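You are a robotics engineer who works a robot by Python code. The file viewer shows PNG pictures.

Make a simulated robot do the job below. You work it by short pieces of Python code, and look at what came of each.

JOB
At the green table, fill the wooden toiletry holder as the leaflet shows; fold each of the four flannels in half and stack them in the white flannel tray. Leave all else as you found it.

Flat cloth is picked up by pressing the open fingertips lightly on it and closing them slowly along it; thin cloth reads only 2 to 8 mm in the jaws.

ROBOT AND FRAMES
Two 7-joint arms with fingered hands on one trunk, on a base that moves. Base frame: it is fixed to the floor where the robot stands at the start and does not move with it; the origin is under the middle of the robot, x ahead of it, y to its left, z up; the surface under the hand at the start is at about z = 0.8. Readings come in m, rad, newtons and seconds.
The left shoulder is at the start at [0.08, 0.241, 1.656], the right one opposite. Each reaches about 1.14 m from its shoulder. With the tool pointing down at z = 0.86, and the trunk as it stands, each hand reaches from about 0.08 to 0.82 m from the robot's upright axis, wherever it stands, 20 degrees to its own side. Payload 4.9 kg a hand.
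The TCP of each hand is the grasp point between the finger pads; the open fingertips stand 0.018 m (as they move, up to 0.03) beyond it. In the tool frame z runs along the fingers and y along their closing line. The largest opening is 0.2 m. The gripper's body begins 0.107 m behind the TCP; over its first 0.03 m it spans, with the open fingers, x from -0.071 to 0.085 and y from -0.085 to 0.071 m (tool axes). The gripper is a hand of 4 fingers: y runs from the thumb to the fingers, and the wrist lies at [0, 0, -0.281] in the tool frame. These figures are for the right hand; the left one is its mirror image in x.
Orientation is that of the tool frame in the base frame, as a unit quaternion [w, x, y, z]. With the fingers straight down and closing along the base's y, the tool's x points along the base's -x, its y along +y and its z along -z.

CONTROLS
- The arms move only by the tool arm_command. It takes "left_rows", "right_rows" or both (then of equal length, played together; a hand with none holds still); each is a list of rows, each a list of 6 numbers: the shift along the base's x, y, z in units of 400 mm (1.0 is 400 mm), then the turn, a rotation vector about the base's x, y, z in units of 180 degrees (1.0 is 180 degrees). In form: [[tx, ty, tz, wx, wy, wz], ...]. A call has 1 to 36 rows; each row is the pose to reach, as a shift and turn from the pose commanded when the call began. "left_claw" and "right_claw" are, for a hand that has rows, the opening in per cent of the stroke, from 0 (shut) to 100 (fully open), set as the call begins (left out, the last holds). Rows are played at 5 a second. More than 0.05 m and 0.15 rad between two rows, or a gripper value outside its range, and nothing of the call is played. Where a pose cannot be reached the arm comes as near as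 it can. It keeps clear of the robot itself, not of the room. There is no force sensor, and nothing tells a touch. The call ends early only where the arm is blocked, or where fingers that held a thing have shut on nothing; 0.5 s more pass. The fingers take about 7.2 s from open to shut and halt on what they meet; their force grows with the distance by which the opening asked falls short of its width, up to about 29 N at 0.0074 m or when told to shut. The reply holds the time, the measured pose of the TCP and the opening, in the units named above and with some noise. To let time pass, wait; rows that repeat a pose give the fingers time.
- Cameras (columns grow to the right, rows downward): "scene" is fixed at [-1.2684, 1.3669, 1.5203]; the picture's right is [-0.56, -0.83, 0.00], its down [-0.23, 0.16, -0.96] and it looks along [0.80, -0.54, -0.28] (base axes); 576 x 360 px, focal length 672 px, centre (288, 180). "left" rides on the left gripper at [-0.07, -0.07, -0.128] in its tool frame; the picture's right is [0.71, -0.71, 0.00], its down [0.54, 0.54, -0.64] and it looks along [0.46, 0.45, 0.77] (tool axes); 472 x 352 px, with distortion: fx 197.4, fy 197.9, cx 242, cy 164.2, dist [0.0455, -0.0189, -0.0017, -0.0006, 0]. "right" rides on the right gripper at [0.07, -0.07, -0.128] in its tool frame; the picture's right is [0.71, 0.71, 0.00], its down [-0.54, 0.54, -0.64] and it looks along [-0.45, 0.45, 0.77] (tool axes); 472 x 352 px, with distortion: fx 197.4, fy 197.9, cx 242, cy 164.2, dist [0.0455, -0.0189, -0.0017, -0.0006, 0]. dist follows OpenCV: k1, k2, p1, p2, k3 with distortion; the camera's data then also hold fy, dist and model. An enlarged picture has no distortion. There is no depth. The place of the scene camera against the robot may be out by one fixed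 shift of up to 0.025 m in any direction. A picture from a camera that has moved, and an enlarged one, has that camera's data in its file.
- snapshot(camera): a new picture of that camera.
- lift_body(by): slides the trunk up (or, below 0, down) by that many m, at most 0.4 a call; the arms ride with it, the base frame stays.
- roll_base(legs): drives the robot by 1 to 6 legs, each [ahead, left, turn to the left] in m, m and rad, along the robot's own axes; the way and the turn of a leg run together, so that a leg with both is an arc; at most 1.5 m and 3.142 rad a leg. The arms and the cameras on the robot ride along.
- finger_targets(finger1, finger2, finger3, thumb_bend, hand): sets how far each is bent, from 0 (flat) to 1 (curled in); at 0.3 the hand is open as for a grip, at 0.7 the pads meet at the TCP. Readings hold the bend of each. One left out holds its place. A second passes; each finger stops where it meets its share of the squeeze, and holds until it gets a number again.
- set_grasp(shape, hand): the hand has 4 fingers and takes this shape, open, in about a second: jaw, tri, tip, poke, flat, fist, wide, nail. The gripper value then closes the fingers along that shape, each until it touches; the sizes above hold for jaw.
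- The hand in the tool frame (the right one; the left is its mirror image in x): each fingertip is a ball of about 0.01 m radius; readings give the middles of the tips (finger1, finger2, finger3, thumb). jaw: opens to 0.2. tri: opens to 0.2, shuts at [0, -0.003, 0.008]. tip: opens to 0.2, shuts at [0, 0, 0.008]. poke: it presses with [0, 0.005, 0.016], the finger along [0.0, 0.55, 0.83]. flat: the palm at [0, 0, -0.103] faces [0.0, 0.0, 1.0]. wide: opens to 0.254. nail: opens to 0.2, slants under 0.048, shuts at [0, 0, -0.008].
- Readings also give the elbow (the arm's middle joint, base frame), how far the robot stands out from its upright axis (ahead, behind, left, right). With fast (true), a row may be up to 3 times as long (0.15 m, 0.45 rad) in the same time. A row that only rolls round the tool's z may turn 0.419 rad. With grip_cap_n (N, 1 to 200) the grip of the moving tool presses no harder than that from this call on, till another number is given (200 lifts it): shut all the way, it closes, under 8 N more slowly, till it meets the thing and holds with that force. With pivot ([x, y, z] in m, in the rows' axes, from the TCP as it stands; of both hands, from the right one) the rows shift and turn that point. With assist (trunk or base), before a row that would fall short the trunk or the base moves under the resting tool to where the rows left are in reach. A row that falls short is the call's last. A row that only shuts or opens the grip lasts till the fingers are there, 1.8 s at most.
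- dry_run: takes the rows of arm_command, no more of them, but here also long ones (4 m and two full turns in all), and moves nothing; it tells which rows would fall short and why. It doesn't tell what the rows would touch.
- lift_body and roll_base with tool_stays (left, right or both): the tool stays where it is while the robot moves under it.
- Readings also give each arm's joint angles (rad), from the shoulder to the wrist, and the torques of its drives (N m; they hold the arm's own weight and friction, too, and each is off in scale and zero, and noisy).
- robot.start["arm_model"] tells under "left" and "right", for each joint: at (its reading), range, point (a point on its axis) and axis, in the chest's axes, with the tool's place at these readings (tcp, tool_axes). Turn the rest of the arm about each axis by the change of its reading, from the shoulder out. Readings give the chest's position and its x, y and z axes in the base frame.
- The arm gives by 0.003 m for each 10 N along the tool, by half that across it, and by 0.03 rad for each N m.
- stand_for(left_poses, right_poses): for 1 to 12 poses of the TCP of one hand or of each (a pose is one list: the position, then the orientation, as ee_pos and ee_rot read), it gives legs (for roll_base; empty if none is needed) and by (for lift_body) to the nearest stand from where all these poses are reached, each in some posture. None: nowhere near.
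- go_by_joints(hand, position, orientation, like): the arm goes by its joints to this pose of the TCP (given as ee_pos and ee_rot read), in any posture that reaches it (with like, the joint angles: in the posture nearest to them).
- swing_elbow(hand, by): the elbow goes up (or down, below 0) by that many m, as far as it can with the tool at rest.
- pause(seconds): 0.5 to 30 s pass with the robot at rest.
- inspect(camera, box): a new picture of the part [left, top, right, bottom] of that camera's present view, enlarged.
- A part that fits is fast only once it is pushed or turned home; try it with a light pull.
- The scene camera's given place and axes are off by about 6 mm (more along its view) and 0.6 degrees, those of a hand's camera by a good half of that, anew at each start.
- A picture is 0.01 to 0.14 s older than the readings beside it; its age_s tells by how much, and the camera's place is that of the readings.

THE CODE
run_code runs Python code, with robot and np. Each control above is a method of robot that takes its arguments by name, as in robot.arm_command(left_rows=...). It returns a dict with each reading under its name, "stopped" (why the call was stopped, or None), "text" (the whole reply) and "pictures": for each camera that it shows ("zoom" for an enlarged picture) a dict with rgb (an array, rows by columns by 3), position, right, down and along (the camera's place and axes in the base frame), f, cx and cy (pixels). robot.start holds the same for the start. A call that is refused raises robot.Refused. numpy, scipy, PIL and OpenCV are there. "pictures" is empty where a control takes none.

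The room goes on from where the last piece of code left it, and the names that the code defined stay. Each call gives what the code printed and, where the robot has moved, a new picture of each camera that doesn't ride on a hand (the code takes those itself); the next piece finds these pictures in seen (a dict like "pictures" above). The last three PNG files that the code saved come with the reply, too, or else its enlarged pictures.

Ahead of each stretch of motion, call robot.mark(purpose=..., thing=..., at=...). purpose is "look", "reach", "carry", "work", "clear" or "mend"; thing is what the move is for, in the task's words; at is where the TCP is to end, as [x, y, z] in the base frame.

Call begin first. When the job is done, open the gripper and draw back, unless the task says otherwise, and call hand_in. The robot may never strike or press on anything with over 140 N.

Request:
begin()

```text
The code runs in /workdir/runs/start0.
t: 0.0
left_ee_pos: [0.5313, 0.3871, 1.0603]
left_ee_rot: [0.0, 0.0, 1.0, 0.0]
left_grip_width: 0.1998
left_shape: jaw
left_bend: [0.3, 0.3, 0.3, 0.3]
left_fingertips: [[-0.1104, 0.0001, 0.0089], [0.0001, 0.1096, 0.0079], [0.11, -0.0002, 0.0082], [-0.0004, -0.1099, 0.0078]]
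left_joint angles: [-0.873, 0.75, 1.765, 1.911, -0.737, -1.691, 0.503]
left_joint torques: [-1.28, 19.88, -10.46, 11.43, 0.23, -0.12, 0.04]
left_elbow: [0.303, 0.038, 1.323]
right_ee_pos: [0.5819, -0.078, 0.9955]
right_ee_rot: [0.0, 0.0, 1.0, 0.0]
right_grip_width: 0.1998
right_shape: jaw
right_bend: [0.3, 0.3, 0.3, 0.3]
right_fingertips: [[0.109, 0.0001, 0.0075], [-0.0003, 0.1089, 0.0074], [-0.1091, 0.0, 0.0083], [0.0, -0.1099, 0.0078]]
right_joint angles: [-0.147, 0.164, -0.194, 1.648, 0.031, -1.806, -1.223]
right_joint torques: [-0.73, 15.18, 1.67, 9.82, -0.04, -0.15, -0.15]
right_elbow: [0.191, -0.216, 1.222]
trunk travel left (down, up): [-0.674, 0.166]
robot x, y, heading: [-0.0022, -0.0012, -0.006]
stands out: [0.7, 0.3, 0.51, 0.33]
chest position: [0.006, 0.0002, 1.656]
chest axes: [[1.0, 0.0, -0.0036], [0.0, 1.0, -0.0001], [0.0036, 0.0001, 1.0]]
at 0 s; pictures: scene
```

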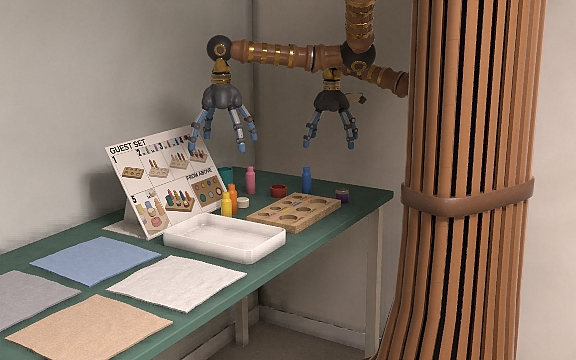

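```python
from PIL import Image
import json
def save(p,name,scale=1):
    im=Image.fromarray(p['rgb'])
    if scale!=1: im=im.resize((int(im.width*scale),int(im.height*scale)),Image.LANCZOS)
    im.save(name)
print({k:v for k,v in robot.start.items() if k not in('pictures','text')})
r=robot.inspect(camera='scene',box=[100,120,240,245]); z=r['pictures']['zoom']; print(z['rgb'].shape,{k:v for k,v in z.items() if k!='rgb'}); save(z,'leaf.png')
L=robot.snapshot(camera='left')['pictures']['left']; R=robot.snapshot(camera='right')['pictures']['right']
save(L,'L.png',2); save(R,'R.png',2)
print({k:v for k,v in L.items() if k!='rgb'})
```

```text
{'stopped': None, 't': 0.0, 'left_ee_pos': [0.5313, 0.3871, 1.0603], 'left_ee_rot': [0.0, 0.0, 1.0, 0.0], 'left_grip_width': 0.1998, 'left_shape': 'jaw', 'left_bend': [0.3, 0.3, 0.3, 0.3], 'left_fingertips': [[-0.1104, 0.0001, 0.0089], [0.0001, 0.1096, 0.0079], [0.11, -0.0002, 0.0082], [-0.0004, -0.1099, 0.0078]], 'left_joint angles': [-0.873, 0.75, 1.765, 1.911, -0.737, -1.691, 0.503], 'left_joint torques': [-1.28, 19.88, -10.46, 11.43, 0.23, -0.12, 0.04], 'left_elbow': [0.303, 0.038, 1.323], 'right_ee_pos': [0.5819, -0.078, 0.9955], 'right_ee_rot': [0.0, 0.0, 1.0, 0.0], 'right_grip_width': 0.1998, 'right_shape': 'jaw', 'right_bend': [0.3, 0.3, 0.3, 0.3], 'right_fingertips': [[0.109, 0.0001, 0.0075], [-0.0003, 0.1089, 0.0074], [-0.1091, 0.0, 0.0083], [0.0, -0.1099, 0.0078]], 'right_joint angles': [-0.147, 0.164, -0.194, 1.648, 0.031, -1.806, -1.223], 'right_joint torques': [-0.73, 15.18, 1.67, 9.82, -0.04, -0.15, -0.15], 'right_elbow': [0.191, -0.216, 1.222], 'trunk travel left (down, up)': [-0.674, 0.166], 'robot x, y, heading': [-0.0022, -0.0012, -0.006], 'stands out': [0.7, 0.3, 0.51, 0.33], 'chest position': [0.006, 0.0002, 1.656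], 'chest axes': [[1.0, 0.0, -0.0036], [0.0, 1.0, -0.0001], [0.0036, 0.0001, 1.0]], 'arm_model': {'left': {'at': [-0.87336, 0.74979, 1.76383, 1.91131, -0.73688, -1.6907, 0.50231], 'range': [[-1.8675, 1.8675], [-1.15192, 2.16421], [-2.56563, 2.56563], [0.03491, 2.56563], [-2.86234, 2.86234], [-2.00713, 2.00713], [-3.00197, 3.00197]], 'point': [[0.0736, 0.2407, 0.1108], [0.074, 0.2407, 0.0004], [0.1331, 0.1707, -0.0975], [0.2984, 0.0377, -0.3315], [0.3878, 0.1425, -0.3455], [0.5218, 0.3867, -0.311], [0.5222, 0.3868, -0.381]], 'axis': [[-0.0036, -0.0001, 1.0], [-0.7664, -0.6423, -0.0029], [-0.4403, 0.5222, 0.7303], [0.606, -0.4273, 0.6709], [-0.4774, -0.8701, -0.123], [0.8764, -0.4816, 0.0056], [-0.0066, -0.0004, 1.0]], 'slides': [False, False, False, False, False, False, False], 'tcp': [0.5236, 0.3868, -0.5917], 'tool_axes': [[-1.0, 0.0002, -0.0066], [0.0002, 1.0, 0.0004], [0.0066, 0.0004, -1.0]]}, 'right': {'at': [-0.14731, 0.16371, -0.19426, 1.64777, 0.03142, -1.80554, -1.224], 'range': [[-1.8675, 1.8675], [-1.15192, 2.16421], [-2.56563, 2.56563], [0.03491, 2.56563], [-2.86234, 2.86234], [-2.00713, 2.00713], [-3.00197, 3.00197]], 'point': [[0.0736, -0.2412, 0.1107], [0.074, -0.2412, 0.0004], [0.0961, -0.2379, -0.1319], [0.1861, -0.2166, -0.4338], [0.3165, -0.1709, -0.4425], [0.5729, -0.0782, -0.3755], [0.5733, -0.0782, -0.4455]], 'axis': [[0.0036, 0.0001, -1.0], [0.1468, -0.9892, 0.0004], [0.1648, 0.0241, -0.986], [0.3323, -0.9426, 0.0325], [0.9132, 0.3302, 0.2386], [0.3396, -0.9406, 0.0021], [0.0065, 0.0002, -1.0]], 'slides': [False, False, False, False, False, False, False], 'tcp': [0.5747, -0.0782, -0.6562], 'tool_axes': [[-1.0, 0.0003, -0.0065], [0.0003, 1.0, 0.0002], [0.0065, 0.0002, -1.0]]}}}
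(360, 576, 3) {'position': array([-1.2684,  1.3669,  1.5203]), 'right': array([-0.5598, -0.8287,  0.    ]), 'down': array([-0.2335,  0.1577, -0.9595]), 'along': array([ 0.7951, -0.5371, -0.2818]), 'f': 1934.7, 'cx': 627.8, 'cy': 172.8, 'age_s': 0.096}
{'position': array([0.601 , 0.3175, 1.1879]), 'right': array([-7.074e-01, -7.068e-01,  5.000e-04]), 'down': array([-0.5408,  0.5416,  0.6437]), 'along': array([-0.4552,  0.4551, -0.7654]), 'f': 197.4, 'cx': 242.0, 'cy': 164.2, 'fy': 197.9, 'dist': array([ 0.0455, -0.0189, -0.0017, -0.0006,  0.    ]), 'model': 'radial', 'age_s': 0.047}
at 0 s; pictures: leaf.png, L.png, R.png
```

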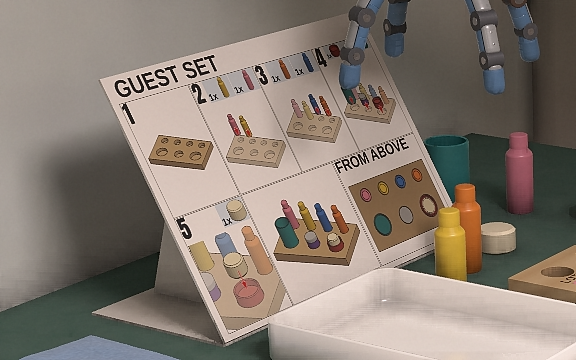

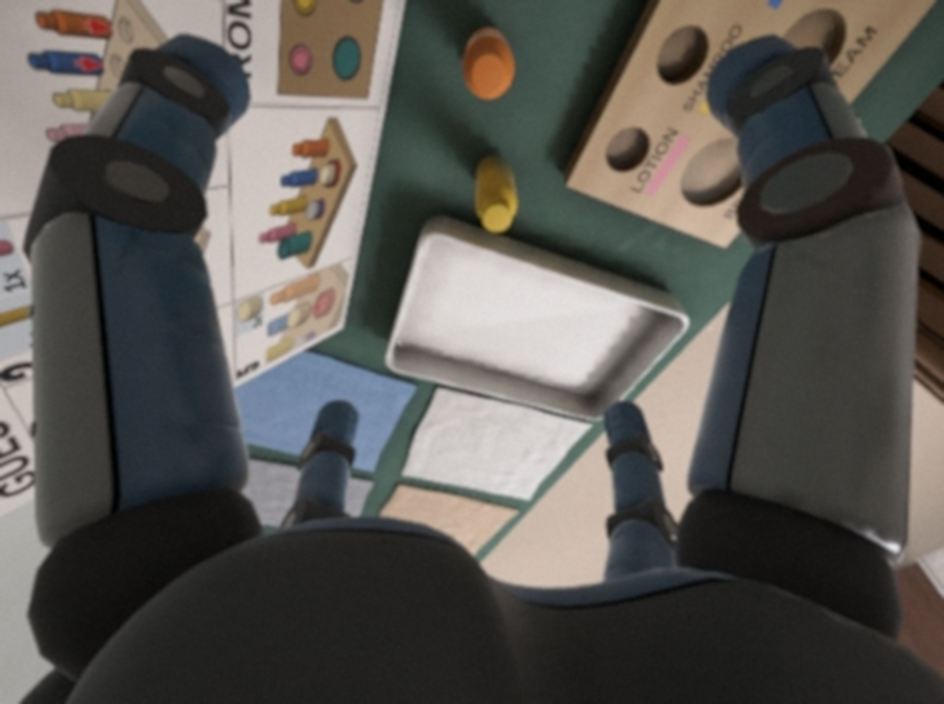

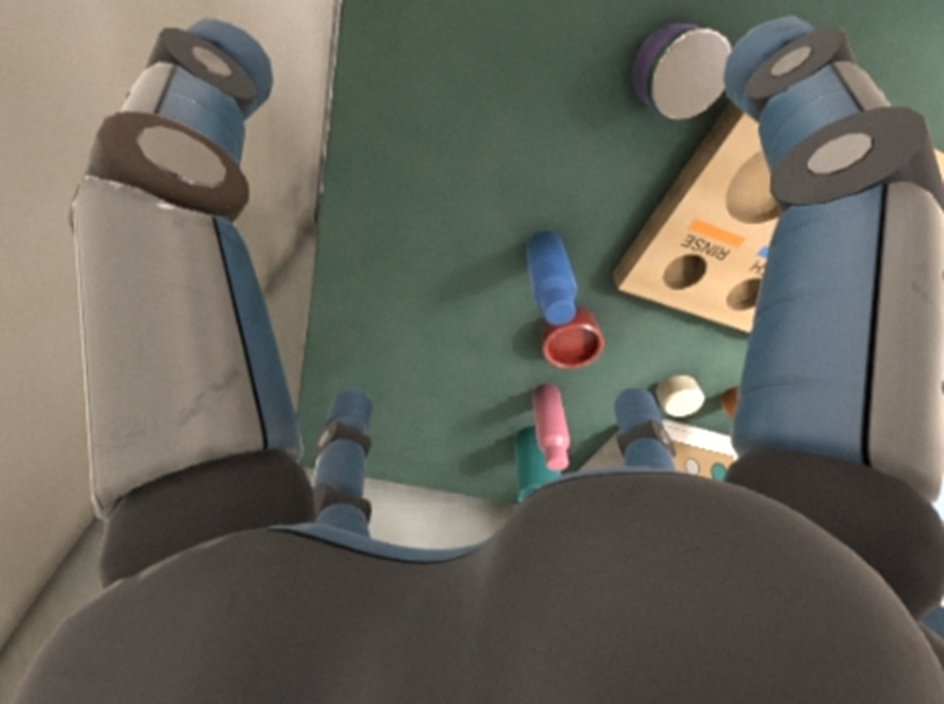

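```python
def zoom(cam,box,name,scale=2):
    z=robot.inspect(camera=cam,box=box)['pictures']['zoom']; save(z,name,scale); return z
z1=zoom('scene',[125,120,221,180],'a.png')
z2=zoom('scene',[125,175,225,240],'b.png')
z3=zoom('scene',[210,155,360,240],'c.png')
```

```text
at 0 s; pictures: a.png, b.png, c.png
```

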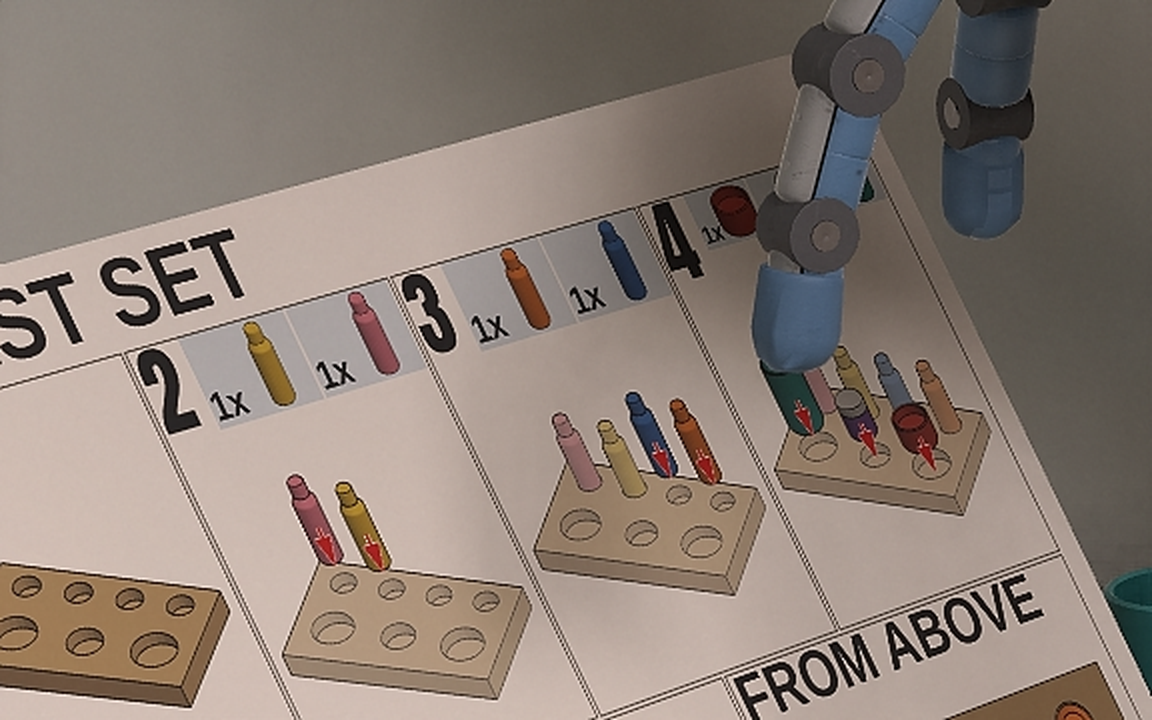

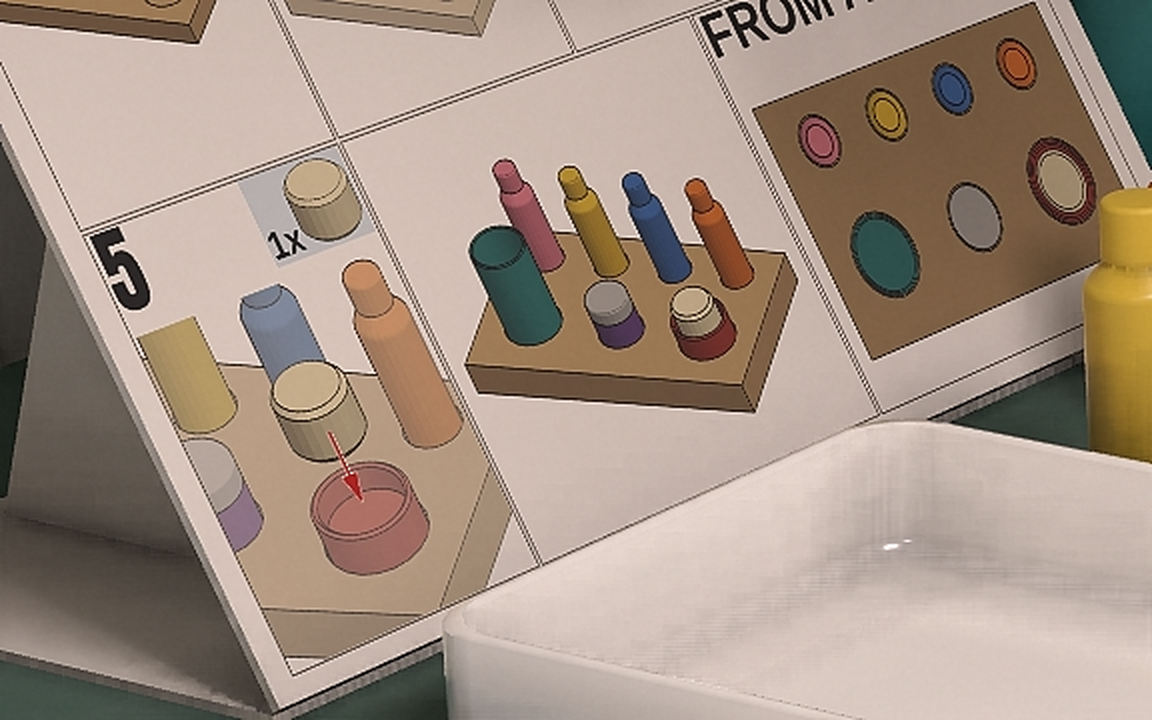

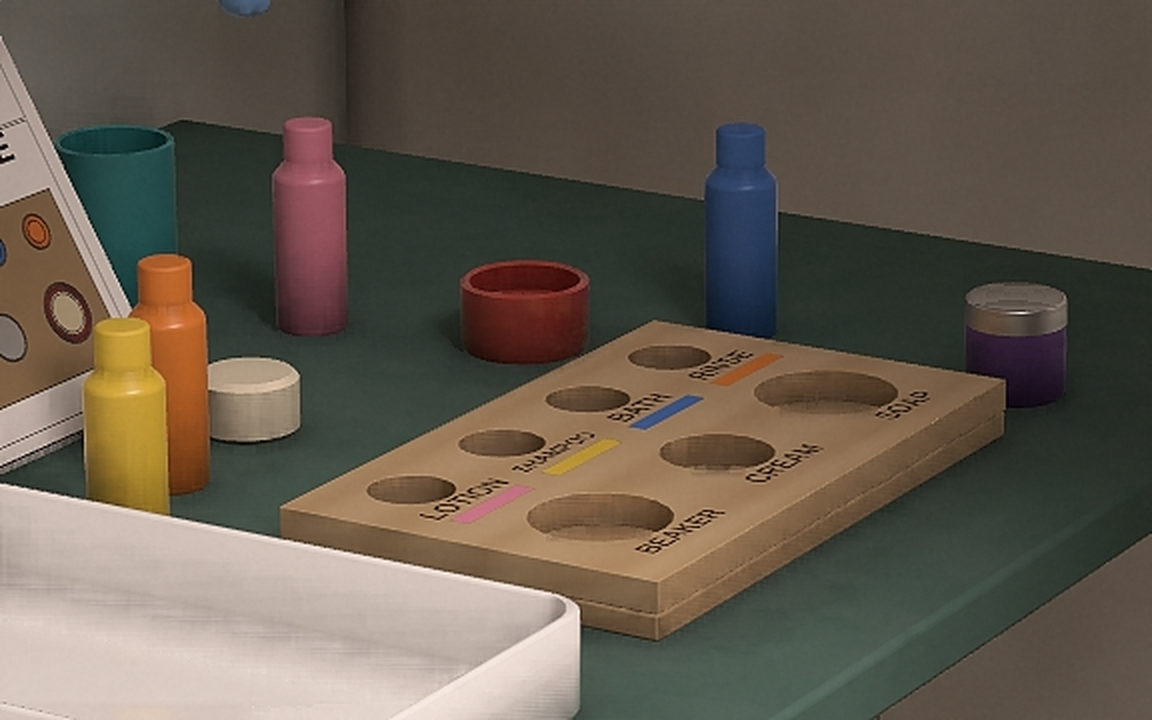

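```python
z4=zoom('scene',[0,200,300,360],'a.png')
zl=zoom('left',[150,0,400,190],'b.png')
zr=zoom('right',[240,0,400,260],'c.png')
for z in (z3,z4,zl,zr): print(z['rgb'].shape,{k:v for k,v in z.items() if k!='rgb'})
```

```text
(360, 576, 3) {'position': array([-1.2684,  1.3669,  1.5203]), 'right': array([-0.5598, -0.8287,  0.    ]), 'down': array([-0.2335,  0.1577, -0.9595]), 'along': array([ 0.7951, -0.5371, -0.2818]), 'f': 2579.6, 'cx': 299.5, 'cy': 112.8, 'age_s': 0.096}
(360, 576, 3) {'position': array([-1.2684,  1.3669,  1.5203]), 'right': array([-0.5598, -0.8287,  0.    ]), 'down': array([-0.2335,  0.1577, -0.9595]), 'along': array([ 0.7951, -0.5371, -0.2818]), 'f': 1289.8, 'cx': 553.0, 'cy': 14.4, 'age_s': 0.096}
(351, 472, 3) {'position': array([0.601 , 0.3175, 1.1879]), 'right': array([-7.074e-01, -7.068e-01,  5.000e-04]), 'down': array([-0.5408,  0.5416,  0.6437]), 'along': array([-0.4552,  0.4551, -0.7654]), 'f': 373.8, 'cx': 175.4, 'cy': 302.1, 'age_s': 0.047}
(351, 472, 3) {'position': array([ 0.5114, -0.1488,  1.1234]), 'right': array([-7.067e-01,  7.075e-01,  6.000e-04]), 'down': array([0.5423, 0.5413, 0.6426]), 'along': array([ 0.4543,  0.4544, -0.7662]), 'f': 272.1, 'cx': 130.7, 'cy': 220.0, 'age_s': 0.033}
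at 0 s; pictures: a.png, b.png, c.png
```

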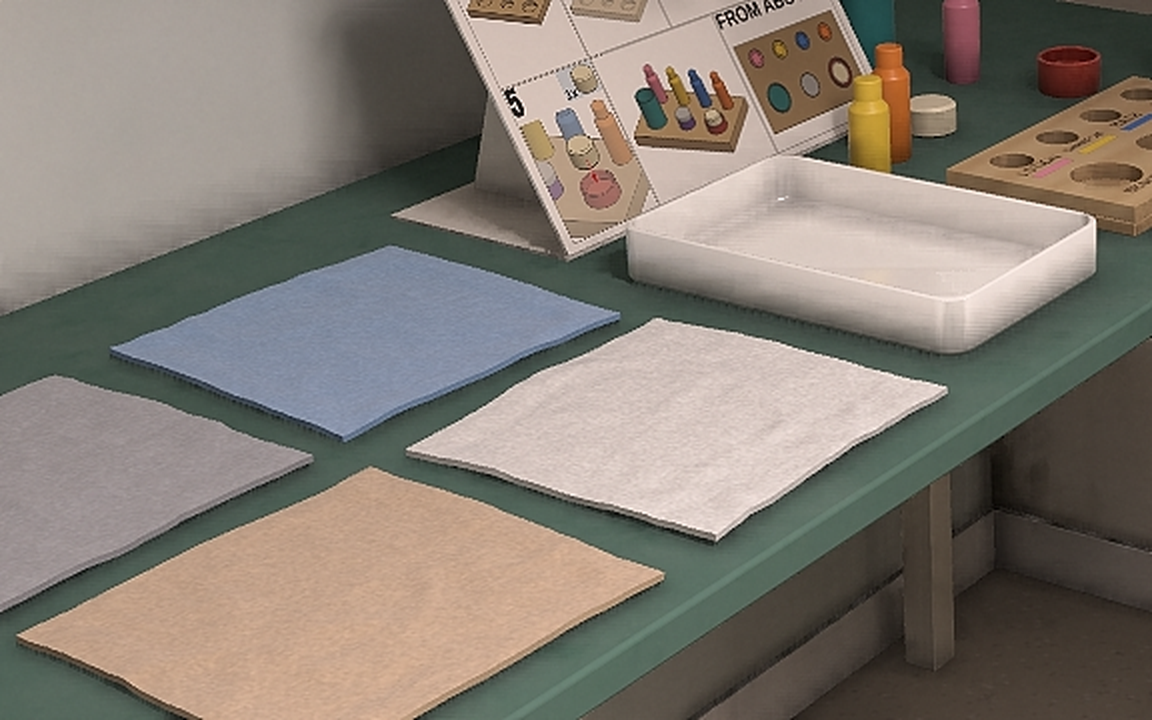

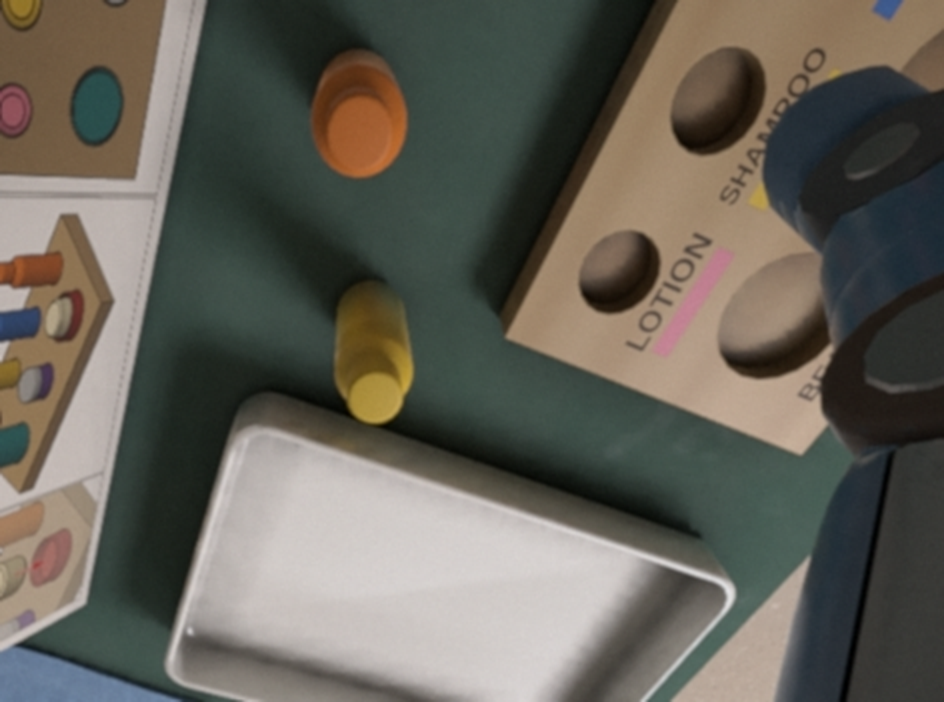

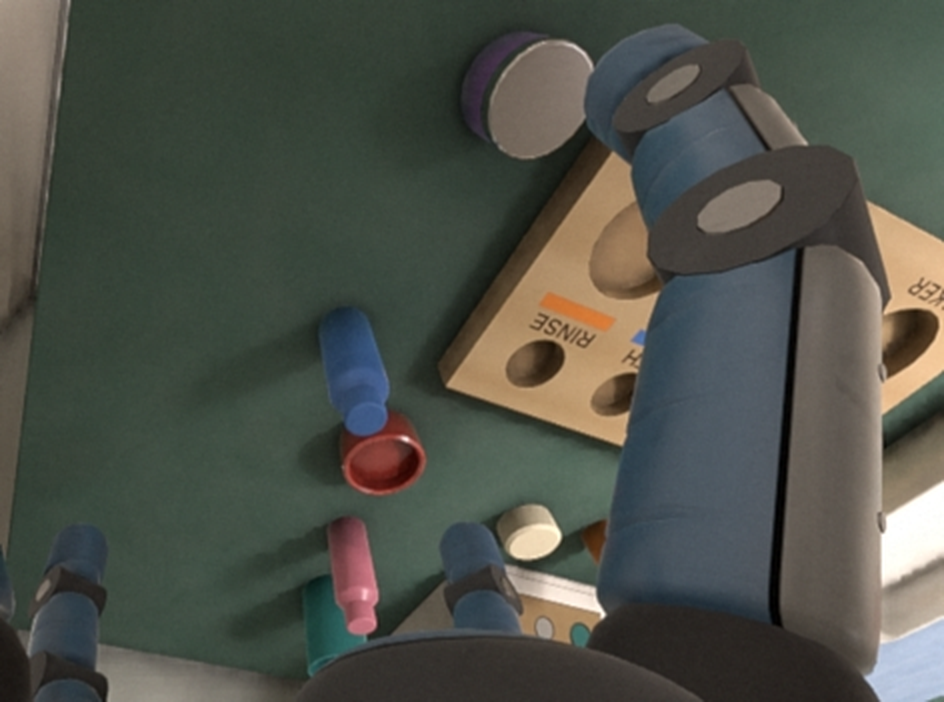

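```python
import cv2
from scipy.spatial.transform import Rotation as Rot
from scipy.optimize import least_squares
np.set_printoptions(precision=4,suppress=True,linewidth=150)
def ray(p,u,v,s=1):
    u=(u+0.5)/s-0.5 if False else u/s; v=v/s
    fy=p.get('fy',p['f'])
    if 'dist' in p:
        K=np.array([[p['f'],0,p['cx']],[0,fy,p['cy']],[0,0,1]])
        x,y=cv2.undistortPoints(np.array([[[u,v]]],float),K,np.array(p['dist'],float))[0,0]
    else: x=(u-p['cx'])/p['f']; y=(v-p['cy'])/fy
    d=np.array(p['along'])+x*np.array(p['right'])+y*np.array(p['down'])
    return np.array(p['position'],float),d/np.linalg.norm(d)
def onz(p,u,v,z,s=1):
    o,d=ray(p,u,v,s); return o+d*(z-o[2])/d[2]
def proj(p,X,s=1):
    X=np.atleast_2d(X)-np.array(p['position'])
    c=np.stack([X@np.array(p['right']),X@np.array(p['down']),X@np.array(p['along'])],1)
    x=c[:,0]/c[:,2]; y=c[:,1]/c[:,2]
    if 'dist' in p:
        k1,k2,p1,p2,k3=p['dist']; r2=x*x+y*y; g=1+k1*r2+k2*r2**2+k3*r2**3
        x,y=x*g+2*p1*x*y+p2*(r2+2*x*x), y*g+p1*(r2+2*y*y)+2*p2*x*y
    return np.stack([p['f']*x+p['cx'],p.get('fy',p['f'])*y+p['cy']],1)*s
def tri(*rays):
    A=np.zeros((3,3));b=np.zeros(3)
    for o,d in rays:
        M=np.eye(3)-np.outer(d,d);A+=M;b+=M@o
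    X=np.linalg.solve(A,b)
    return X,np.array([np.linalg.norm(np.cross(X-o,d)) for o,d in rays])
S=lambda u,v:ray(z3,u,v,2); Lr=lambda u,v:ray(zl,u,v,2); Rr=lambda u,v:ray(zr,u,v,2)
for n,rs in dict(yellowtop=[S(122,326),Lr(376,398)],orangetop=[S(164,262),Lr(360,124)],
  hc_FL=[S(281,508),Lr(505,338)],hc_NL=[S(657,581),Lr(802,454)],lotion=[S(411,489),Lr(619,271)],shampoo=[S(501,442),Lr(718,100)],
  hc_FR=[S(655,320),Rr(446,386)],rinse=[S(669,357),Rr(535,363)],bluetop=[S(741,130),Rr(367,417)],pinktop=[S(308,124),Rr(362,624)],
  dish=[S(525,277),Rr(384,461)],jar=[S(1016,296),Rr(541,98)],soap=[S(252,371),Rr(533,540)]).items():
    print(n,*tri(*rs))
for n,pts in dict(blue=[(390,247),(620,314),(345,436),(111,349)],white=[(657,319),(947,388),(716,536),(407,451)],tan=[(372,467),(664,574),(17,636)],grey=[(57,376),(313,456)]).items():
    print(n,[onz(z4,u,v,0.805,2) for u,v in pts])
print('tray',[onz(z4,u,v,0.845,2) for u,v in [(785,152),(1105,215),(958,303),(618,226)]])
print('edge',[onz(z4,u,v,0.8,2) for u,v in [(480,720),(1150,312),(0,315),(480,140)]])
print('leaf',[onz(z4,u,v,0.8,2) for u,v in [(568,260),(392,215),(848,145)]])
```

```text
yellowtop [0.4972 0.4072 0.8903] [0.0008 0.0008]
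orangetop [0.5723 0.3442 0.8881] [0.0019 0.0019]
hc_FL [0.4492 0.3618 0.8172] [0.001 0.001]
hc_NL [0.2858 0.2868 0.8212] [0.0026 0.0026]
lotion [0.4377 0.3054 0.8181] [0.0021 0.0021]
shampoo [0.4676 0.2409 0.8184] [0.0029 0.0029]
hc_FR [0.5725 0.0905 0.8163] [0.0022 0.0022]
rinse [0.5214 0.1171 0.8166] [0.0032 0.0032]
bluetop [0.6008 0.0223 0.8886] [0.0028 0.0028]
pinktop [0.7291 0.1809 0.8882] [0.0004 0.0004]
dish [0.6433 0.1136 0.8215] [0.0037 0.0037]
jar [ 0.4537 -0.028   0.838 ] [0.0052 0.0052]
soap [0.6079 0.2825 0.8172] [0.0018 0.0018]
blue [array([0.5658, 0.788 , 0.805 ]), array([0.3447, 0.6965, 0.805 ]), array([0.2561, 0.9249, 0.805 ]), array([0.4838, 1.0138, 0.805 ])]
white [array([0.3215, 0.6784, 0.805 ]), array([0.1041, 0.5678, 0.805 ]), array([-0.0006,  0.7879,  0.805 ]), array([0.2126, 0.8995, 0.805 ])]
tan [array([0.2026, 0.9254, 0.805 ]), array([-0.026 ,  0.8329,  0.805 ]), array([0.1075, 1.1554, 0.805 ])]
grey [array([0.4571, 1.0555, 0.805 ]), array([0.2387, 0.951 , 0.805 ])]
tray [array([0.4911, 0.4879, 0.845 ]), array([0.2291, 0.3562, 0.845 ]), array([0.1435, 0.535 , 0.845 ]), array([0.4109, 0.6666, 0.845 ])]
edge [array([-0.1077,  0.9743,  0.8   ]), array([0.1455, 0.3735, 0.8   ]), array([0.6039, 1.0621, 0.8   ]), array([0.7842, 0.6331, 0.8   ])]
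leaf [array([0.4764, 0.6812, 0.8   ]), array([0.6463, 0.7589, 0.8   ]), array([0.5944, 0.376 , 0.8   ])]
at 0 s; pictures: none, as the robot has not moved
```

```python
zh1=zoom('scene',[160,65,304,160],'a.png')
zh2=zoom('scene',[275,70,403,155],'b.png')
st=robot.start
def pose(r,h):
    q=r[h+'_ee_rot']; return np.array(r[h+'_ee_pos']),Rot.from_quat([q[1],q[2],q[3],q[0]])
def tips(r,h):
    p,R_=pose(r,h); return p+R_.apply(np.array(r[h+'_fingertips']))
print(proj(zh1,tips(st,'left'),2)); print(proj(zh2,tips(st,'right'),2))
print(proj(L,tips(st,'left'),2)); print(proj(R,tips(st,'right'),2))
z5=zoom('scene',[200,155,296,222],'c.png')
```

```text
[[398.4354 519.4028]
 [282.4194 599.5193]
 [660.169  617.6298]
 [752.3628 531.9584]]
[[692.0247 627.1667]
 [317.1601 610.29  ]
 [374.2385 533.5386]
 [729.3064 546.7753]]
[[214.5032  78.5911]
 [342.2622 415.6665]
 [626.5432 415.065 ]
 [752.2227  79.3743]]
[[747.8299  89.8444]
 [624.6451 417.5028]
 [343.7714 416.356 ]
 [217.859   86.7964]]
at 0 s; pictures: a.png, b.png, c.png
```

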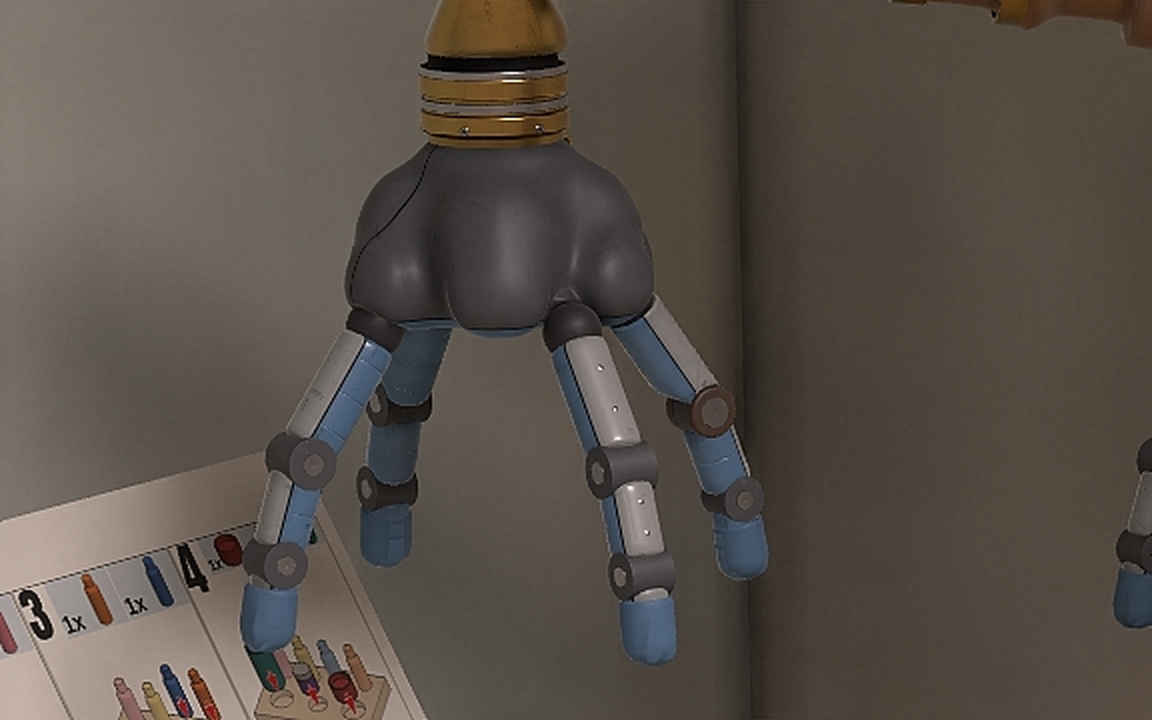

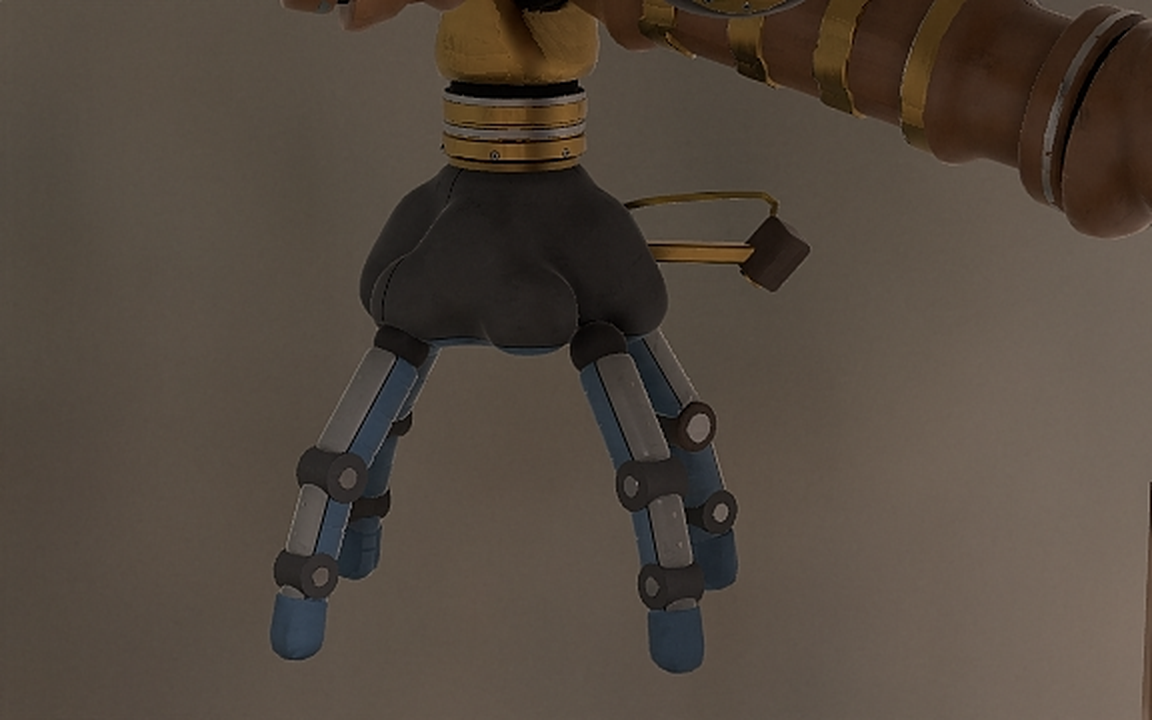

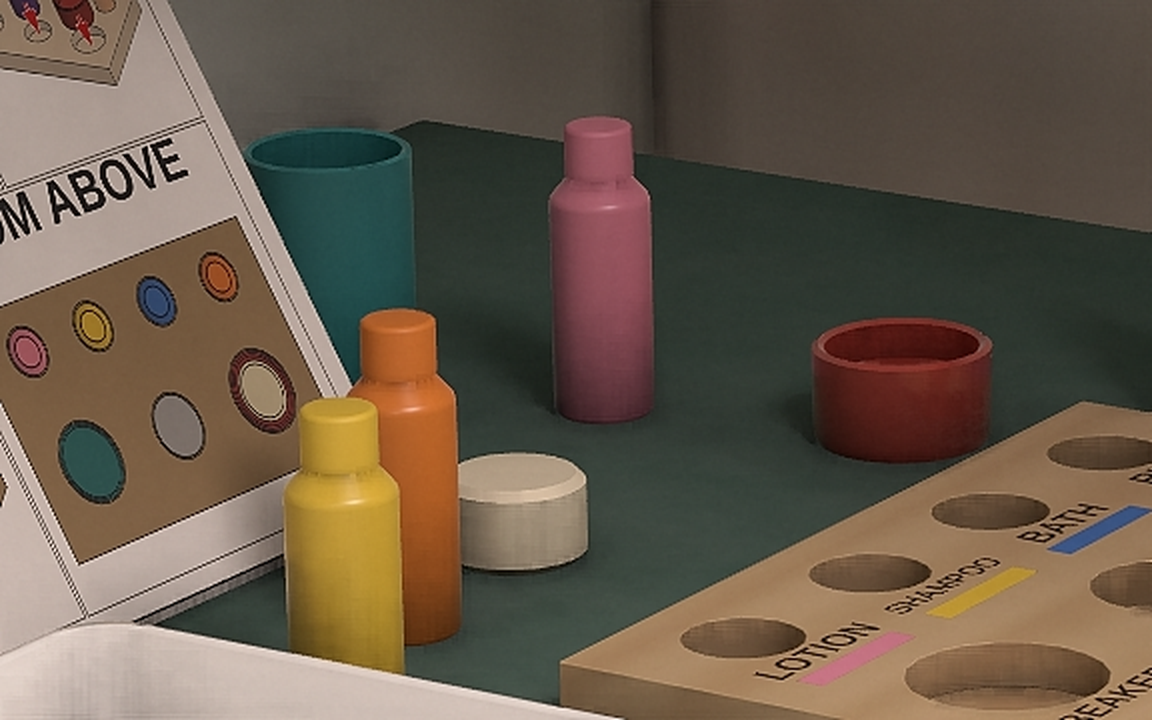

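```python
z6=zoom('scene',[240,182,346,240],'a.png')
zl2=zoom('left',[270,0,470,140],'b.png')
zr2=zoom('right',[250,100,390,250],'c.png')
```

```text
at 0 s; pictures: a.png, b.png, c.png
```

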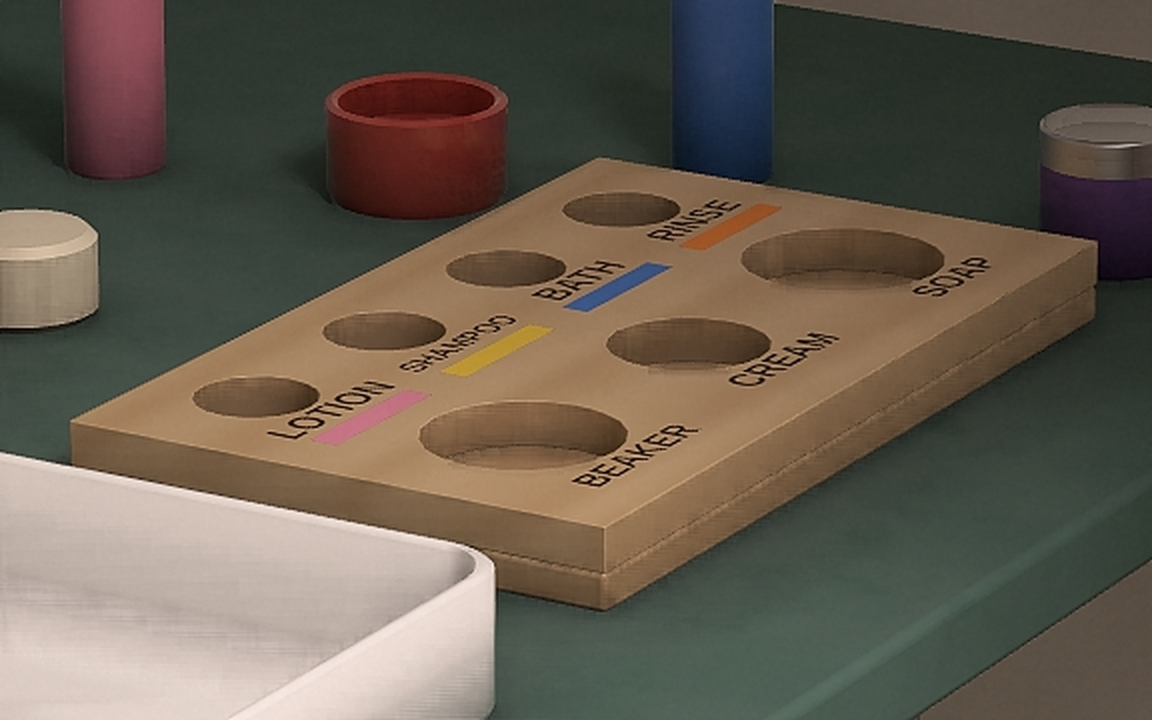

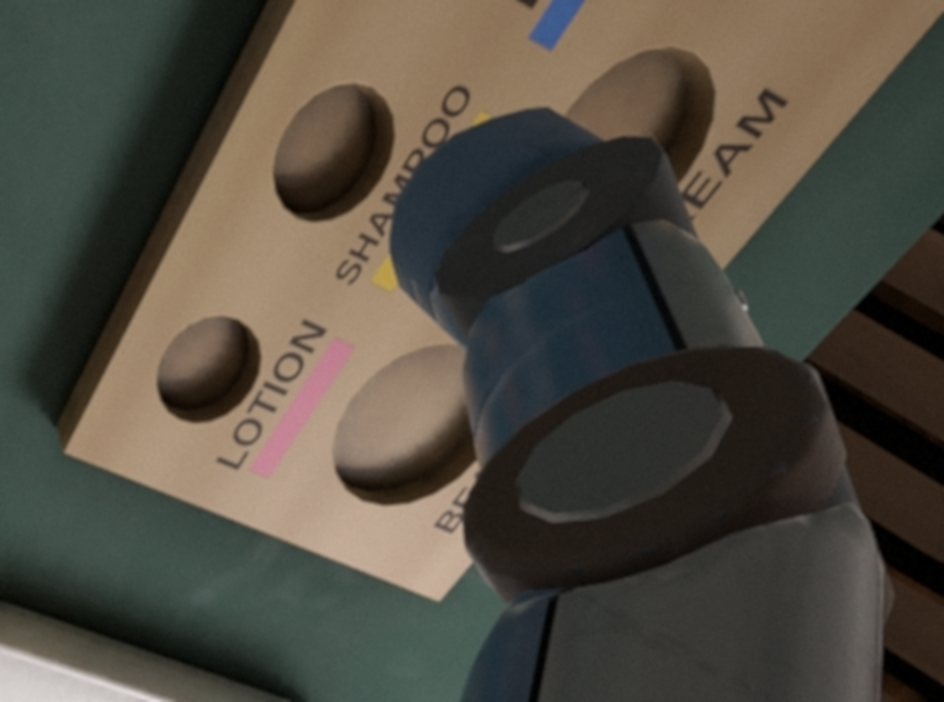

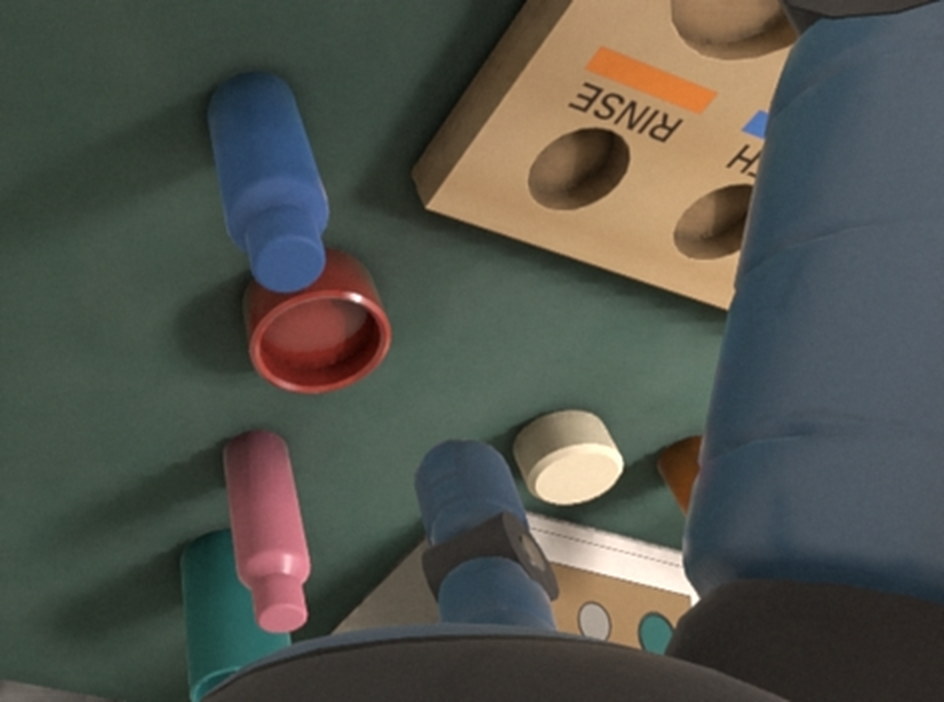

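```python
def corr(p,cam,C):
    # returns corrected picture dict; C[cam]=(shift3,rot3) in camera axes (right,down,along)
    B=np.stack([p['right'],p['down'],p['along']],1).astype(float)
    c=C[cam]; B2=B@Rot.from_rotvec(c[3:]).as_matrix()
    q=dict(p); q['position']=np.array(p['position'])+B@c[:3]; q['right'],q['down'],q['along']=B2.T
    return q
obs=[] # (name, cam, pic, u, v, sigma px at 2x)
def add(cam,p,sig,**k):
    for n,(u,v) in k.items(): obs.append((n,cam,p,u,v,sig))
add('scene',z6,2,FL=(71,422),NL=(605,527),FR=(600,157),NR=(1098,241),NLb=(605,610),NRb=(1097,314),lotion=(256,396),shampoo=(384,331),bath=(506,269),rinse=(621,210),beakerH=(523,435),creamH=(689,344),soapH=(842,260),dish=(417,99))
add('scene',z5,2,pink=(599,126),orange=(398,318),yellow=(339,408),soap=(520,472),beaker=(328,149),dish=(902,344))
add('scene',z3,2,blue=(741,130),jar=(1016,296))
add('left',zl2,2,FL=(65,453),NL=(440,601),lotion=(209,369),shampoo=(334,152))
add('left',zl,2,yellow=(376,398),orange=(360,124))
add('right',zr2,2,FR=(427,207),rinse=(579,169),blue=(288,262),dish=(320,341),pink=(283,618),soap=(575,474))
add('right',zr,2,jar=(541,98))
known={}
for i,(uv) in enumerate([(385,542),(268,625),(650,638),(742,553)]): known['lt%d'%i]=tips(st,'left')[i]; obs.append(('lt%d'%i,'scene',zh1,*uv,4))
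for i,(uv) in enumerate([(676,646),(298,633),(358,556),(714,566)]): known['rt%d'%i]=tips(st,'right')[i]; obs.append(('rt%d'%i,'scene',zh2,*uv,4))
def solve(obs,known,extra=None):
    names=sorted({o[0] for o in obs}-set(known))
    X0=[]
    for n in names:
        o=[o for o in obs if o[0]==n][0]; X0.append(onz(o[2],o[3],o[4],0.83,2))
    def unpack(x):
        C={c:x[6*i:6*i+6] for i,c in enumerate(['scene','left','right'])}
        P=dict(known); P.update({n:x[18+3*i:21+3*i] for i,n in enumerate(names)}); return C,P
    def res(x):
        C,P=unpack(x); r=[]
        for n,cam,p,u,v,s in obs: r+=list((proj(corr(p,cam,C),P[n],2)[0]-[u,v])/s)
        r+=list(C['scene'][:3]/0.012)+list(C['scene'][3:]/0.007)
        for c in('left','right'): r+=list(C[c][:3]/0.0025)+list(C[c][3:]/0.004)
        if extra: r+=extra(P)
        return np.array(r)
    s=least_squares(res,np.r_[np.zeros(18),np.ravel(X0)],x_scale=0.01); 
    return (*unpack(s.x),s)
def extra(P):
    r=[]
    for n in ['NL','FR','NR','lotion','shampoo','bath','rinse','beakerH','creamH','soapH']: r.append((P[n][2]-P['FL'][2])/0.0002)
    for n in ['pink','orange','blue']: r.append((P[n][2]-P['yellow'][2])/0.0005)
    r+=list((P['NLb']-P['NL'])[:2]/0.0002)+list((P['NRb']-P['NR'])[:2]/0.0002)
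    r+=list((P['FL']+P['NR']-P['FR']-P['NL'])[:2]/0.0005); r.append((P['FL']-P['FR'])@(P['FL']-P['NL'])/0.3/0.0005)
    r.append((P['beaker'][2]-0.88)/0.02)
    return r
C,P,s=solve(obs,known,extra)
print(C, s.cost)
for n in P: print(n,P[n])
print(np.round(s.fun[:2*len(obs)].reshape(-1,2).T,1))
```

```text
{'scene': array([-0.0021,  0.0036, -0.0035,  0.0054,  0.0032,  0.0072]), 'left': array([ 0.0016, -0.0001,  0.0014,  0.0002,  0.0012, -0.0005]), 'right': array([-0.0009,  0.0046,  0.0013, -0.004 , -0.0013,  0.0013])} 7.7719191020951355
lt0 [0.6417 0.3872 1.0514]
lt1 [0.5312 0.4967 1.0524]
lt2 [0.4213 0.3869 1.0521]
lt3 [0.5317 0.2772 1.0525]
rt0 [ 0.4729 -0.0779  0.988 ]
rt1 [0.5822 0.0309 0.9881]
rt2 [ 0.691  -0.078   0.9872]
rt3 [ 0.5819 -0.1879  0.9877]
FL [0.4501 0.3584 0.8257]
FR [0.574  0.0856 0.8257]
NL [0.287  0.2841 0.8258]
NLb [0.287  0.2842 0.8017]
NR [0.4108 0.0113 0.8258]
NRb [0.4108 0.0113 0.8023]
bath [0.4947 0.176  0.8257]
beaker [0.8165 0.2289 0.88  ]
beakerH [0.3645 0.2587 0.8257]
blue [0.6014 0.0169 0.8988]
creamH [0.4035 0.1723 0.8257]
dish [0.6443 0.1094 0.832 ]
jar [ 0.4566 -0.031   0.8456]
lotion [0.438  0.3027 0.8257]
orange [0.5707 0.341  0.8987]
pink [0.728  0.1747 0.8989]
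rinse [0.5242 0.1122 0.8257]
shampoo [0.467  0.2391 0.8257]
soap [0.6111 0.2763 0.8269]
soapH [0.4422 0.0867 0.8257]
yellow [0.4983 0.4024 0.8989]
[[-0.3  0.1 -0.2 -0.1  0.2 -0.2 -0.1 -0.   0.   0.   0.   0.   0.   0.1 -0.1  0.3 -0.2  0.1  0.   0.3  0.2  0.4  0.3 -0.3  0.1  0.1  0.3 -0.3 -0.3
   0.2  0.  -0.  -0.  -0.   0.   0.1  0.6 -0.6 -0.8 -0.1  0.8 -0.2 -0.6]
 [-0.5  0.6 -0.1  0.5 -0.  -0.  -0.  -0.4 -0.  -0.4 -0.  -0.  -0.   0.3 -0.1 -0.4  0.4  0.1 -0.   0.2 -0.   0.1  0.2 -0.4  0.   0.1 -0.2  0.2 -0.6
   0.1  0.2  0.8 -0.3  0.2  0.3  0.4 -0.3  0.2  0.1 -0.  -0.3 -0.2 -0. ]]
at 0 s; pictures: none, as the robot has not moved
```

```python
def width(p,X,px,cam='scene'):
    q=corr(p,cam,C); return px/2/q['f']*((X-q['position'])@q['along'])
for n,p,px in [('lotion',z6,127),('rinse',z6,118),('beakerH',z6,208),('creamH',z6,164),('soapH',z6,203),('dish',z6,182),('yellow',z5,115),('yellow',z5,78),('pink',z5,101),('beaker',z5,168),('soap',z5,135),('dish',z5,181),('jar',z3,102)]: print(n,round(width(p,P[n],px),4))
d=P['FL']-P['FR']; TH=np.arctan2(d[1],d[0])-np.pi/2; print(np.degrees(TH))
en=np.array([np.cos(TH),np.sin(TH),0]); et=np.array([-np.sin(TH),np.cos(TH),0]); ez=np.array([0,0,1.])
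def T(X): X=np.asarray(X); return np.stack([X@en,X@et,X[...,2]],-1)
def W(n,t,z): return n*en+t*et+z*ez
for n in P: print(n,T(P[n]))
c4=corr(z4,'scene',C)
for n,pts in dict(blue=[(390,247),(620,314),(345,436),(111,349)],white=[(657,319),(947,388),(716,536),(407,451)],tan=[(372,467),(664,574),(17,636)],grey=[(57,376),(313,456)]).items():
    print(n,[T(onz(c4,u,v,0.806,2)) for u,v in pts])
print('tray',[T(onz(c4,u,v,0.845,2)) for u,v in [(785,152),(1105,215),(958,303),(618,226)]])
print('edge',[T(onz(c4,u,v,0.802,2)) for u,v in [(480,720),(1150,312),(0,315),(480,140)]])
print('leaf',[T(onz(c4,u,v,0.802,2)) for u,v in [(568,260),(392,215),(848,145)]])
z7=zoom('scene',[300,160,396,220],'a.png')
z8=zoom('scene',[100,118,260,245],'b.png')
z9=zoom('scene',[160,200,300,275],'c.png')
```

```text
lotion 0.037
rinse 0.0371
beakerH 0.0596
creamH 0.0487
soapH 0.0625
dish 0.0597
yellow 0.0335
yellow 0.0227
pink 0.0337
beaker 0.0571
soap 0.0426
dish 0.06
jar 0.0458
24.43557692084014
lt0 [0.7444 0.0871 1.0514]
lt1 [0.6891 0.2325 1.0524]
lt2 [0.5436 0.178  1.0521]
lt3 [0.5987 0.0324 1.0525]
rt0 [ 0.3983 -0.2665  0.988 ]
rt1 [ 0.5428 -0.2127  0.9881]
rt2 [ 0.5968 -0.3569  0.9872]
rt3 [ 0.452  -0.4118  0.9877]
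FL [0.558  0.1401 0.8257]
FR [ 0.558  -0.1595  0.8257]
NL [0.3788 0.14   0.8258]
NLb [0.3788 0.14   0.8017]
NR [ 0.3787 -0.1597  0.8258]
NRb [ 0.3787 -0.1597  0.8023]
bath [ 0.5232 -0.0444  0.8257]
beaker [ 0.8381 -0.1294  0.88  ]
beakerH [0.4389 0.0847 0.8257]
blue [ 0.5545 -0.2334  0.8988]
creamH [ 0.4386 -0.0101  0.8257]
dish [ 0.6319 -0.1669  0.832 ]
jar [ 0.4028 -0.2171  0.8456]
lotion [0.524  0.0945 0.8257]
orange [0.6606 0.0744 0.8987]
pink [ 0.735  -0.1421  0.8989]
rinse [ 0.5237 -0.1147  0.8257]
shampoo [0.524  0.0245 0.8257]
soap [ 0.6707 -0.0012  0.8269]
soapH [ 0.4385 -0.104   0.8257]
yellow [0.6201 0.1602 0.8989]
blue [array([0.8596, 0.4617, 0.806 ]), array([0.6139, 0.4748, 0.806 ]), array([0.6286, 0.7224, 0.806 ]), array([0.8794, 0.7048, 0.806 ])]
white [array([0.5845, 0.4684, 0.806 ]), array([0.3356, 0.4624, 0.806 ]), array([0.332 , 0.7087, 0.806 ]), array([0.5773, 0.7181, 0.806 ])]
tan [array([0.5791, 0.7461, 0.806 ]), array([0.3276, 0.7607, 0.806 ]), array([0.5885, 0.9976, 0.806 ])]
grey [array([0.8723, 0.7547, 0.806 ]), array([0.6236, 0.7539, 0.806 ])]
tray [array([0.6638, 0.2163, 0.845 ]), array([0.3631, 0.2116, 0.845 ]), array([0.3597, 0.4126, 0.845 ]), array([0.6652, 0.4156, 0.845 ])]
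edge [array([0.3107, 0.9261, 0.802 ]), array([0.2902, 0.2693, 0.802 ]), array([1.0105, 0.6983, 0.802 ]), array([0.9958, 0.2257, 0.802 ])]
leaf [array([0.7283, 0.4051, 0.802 ]), array([0.9204, 0.4017, 0.802 ]), array([0.7082, 0.0741, 0.802 ])]
at 0 s; pictures: a.png, b.png, c.png
```

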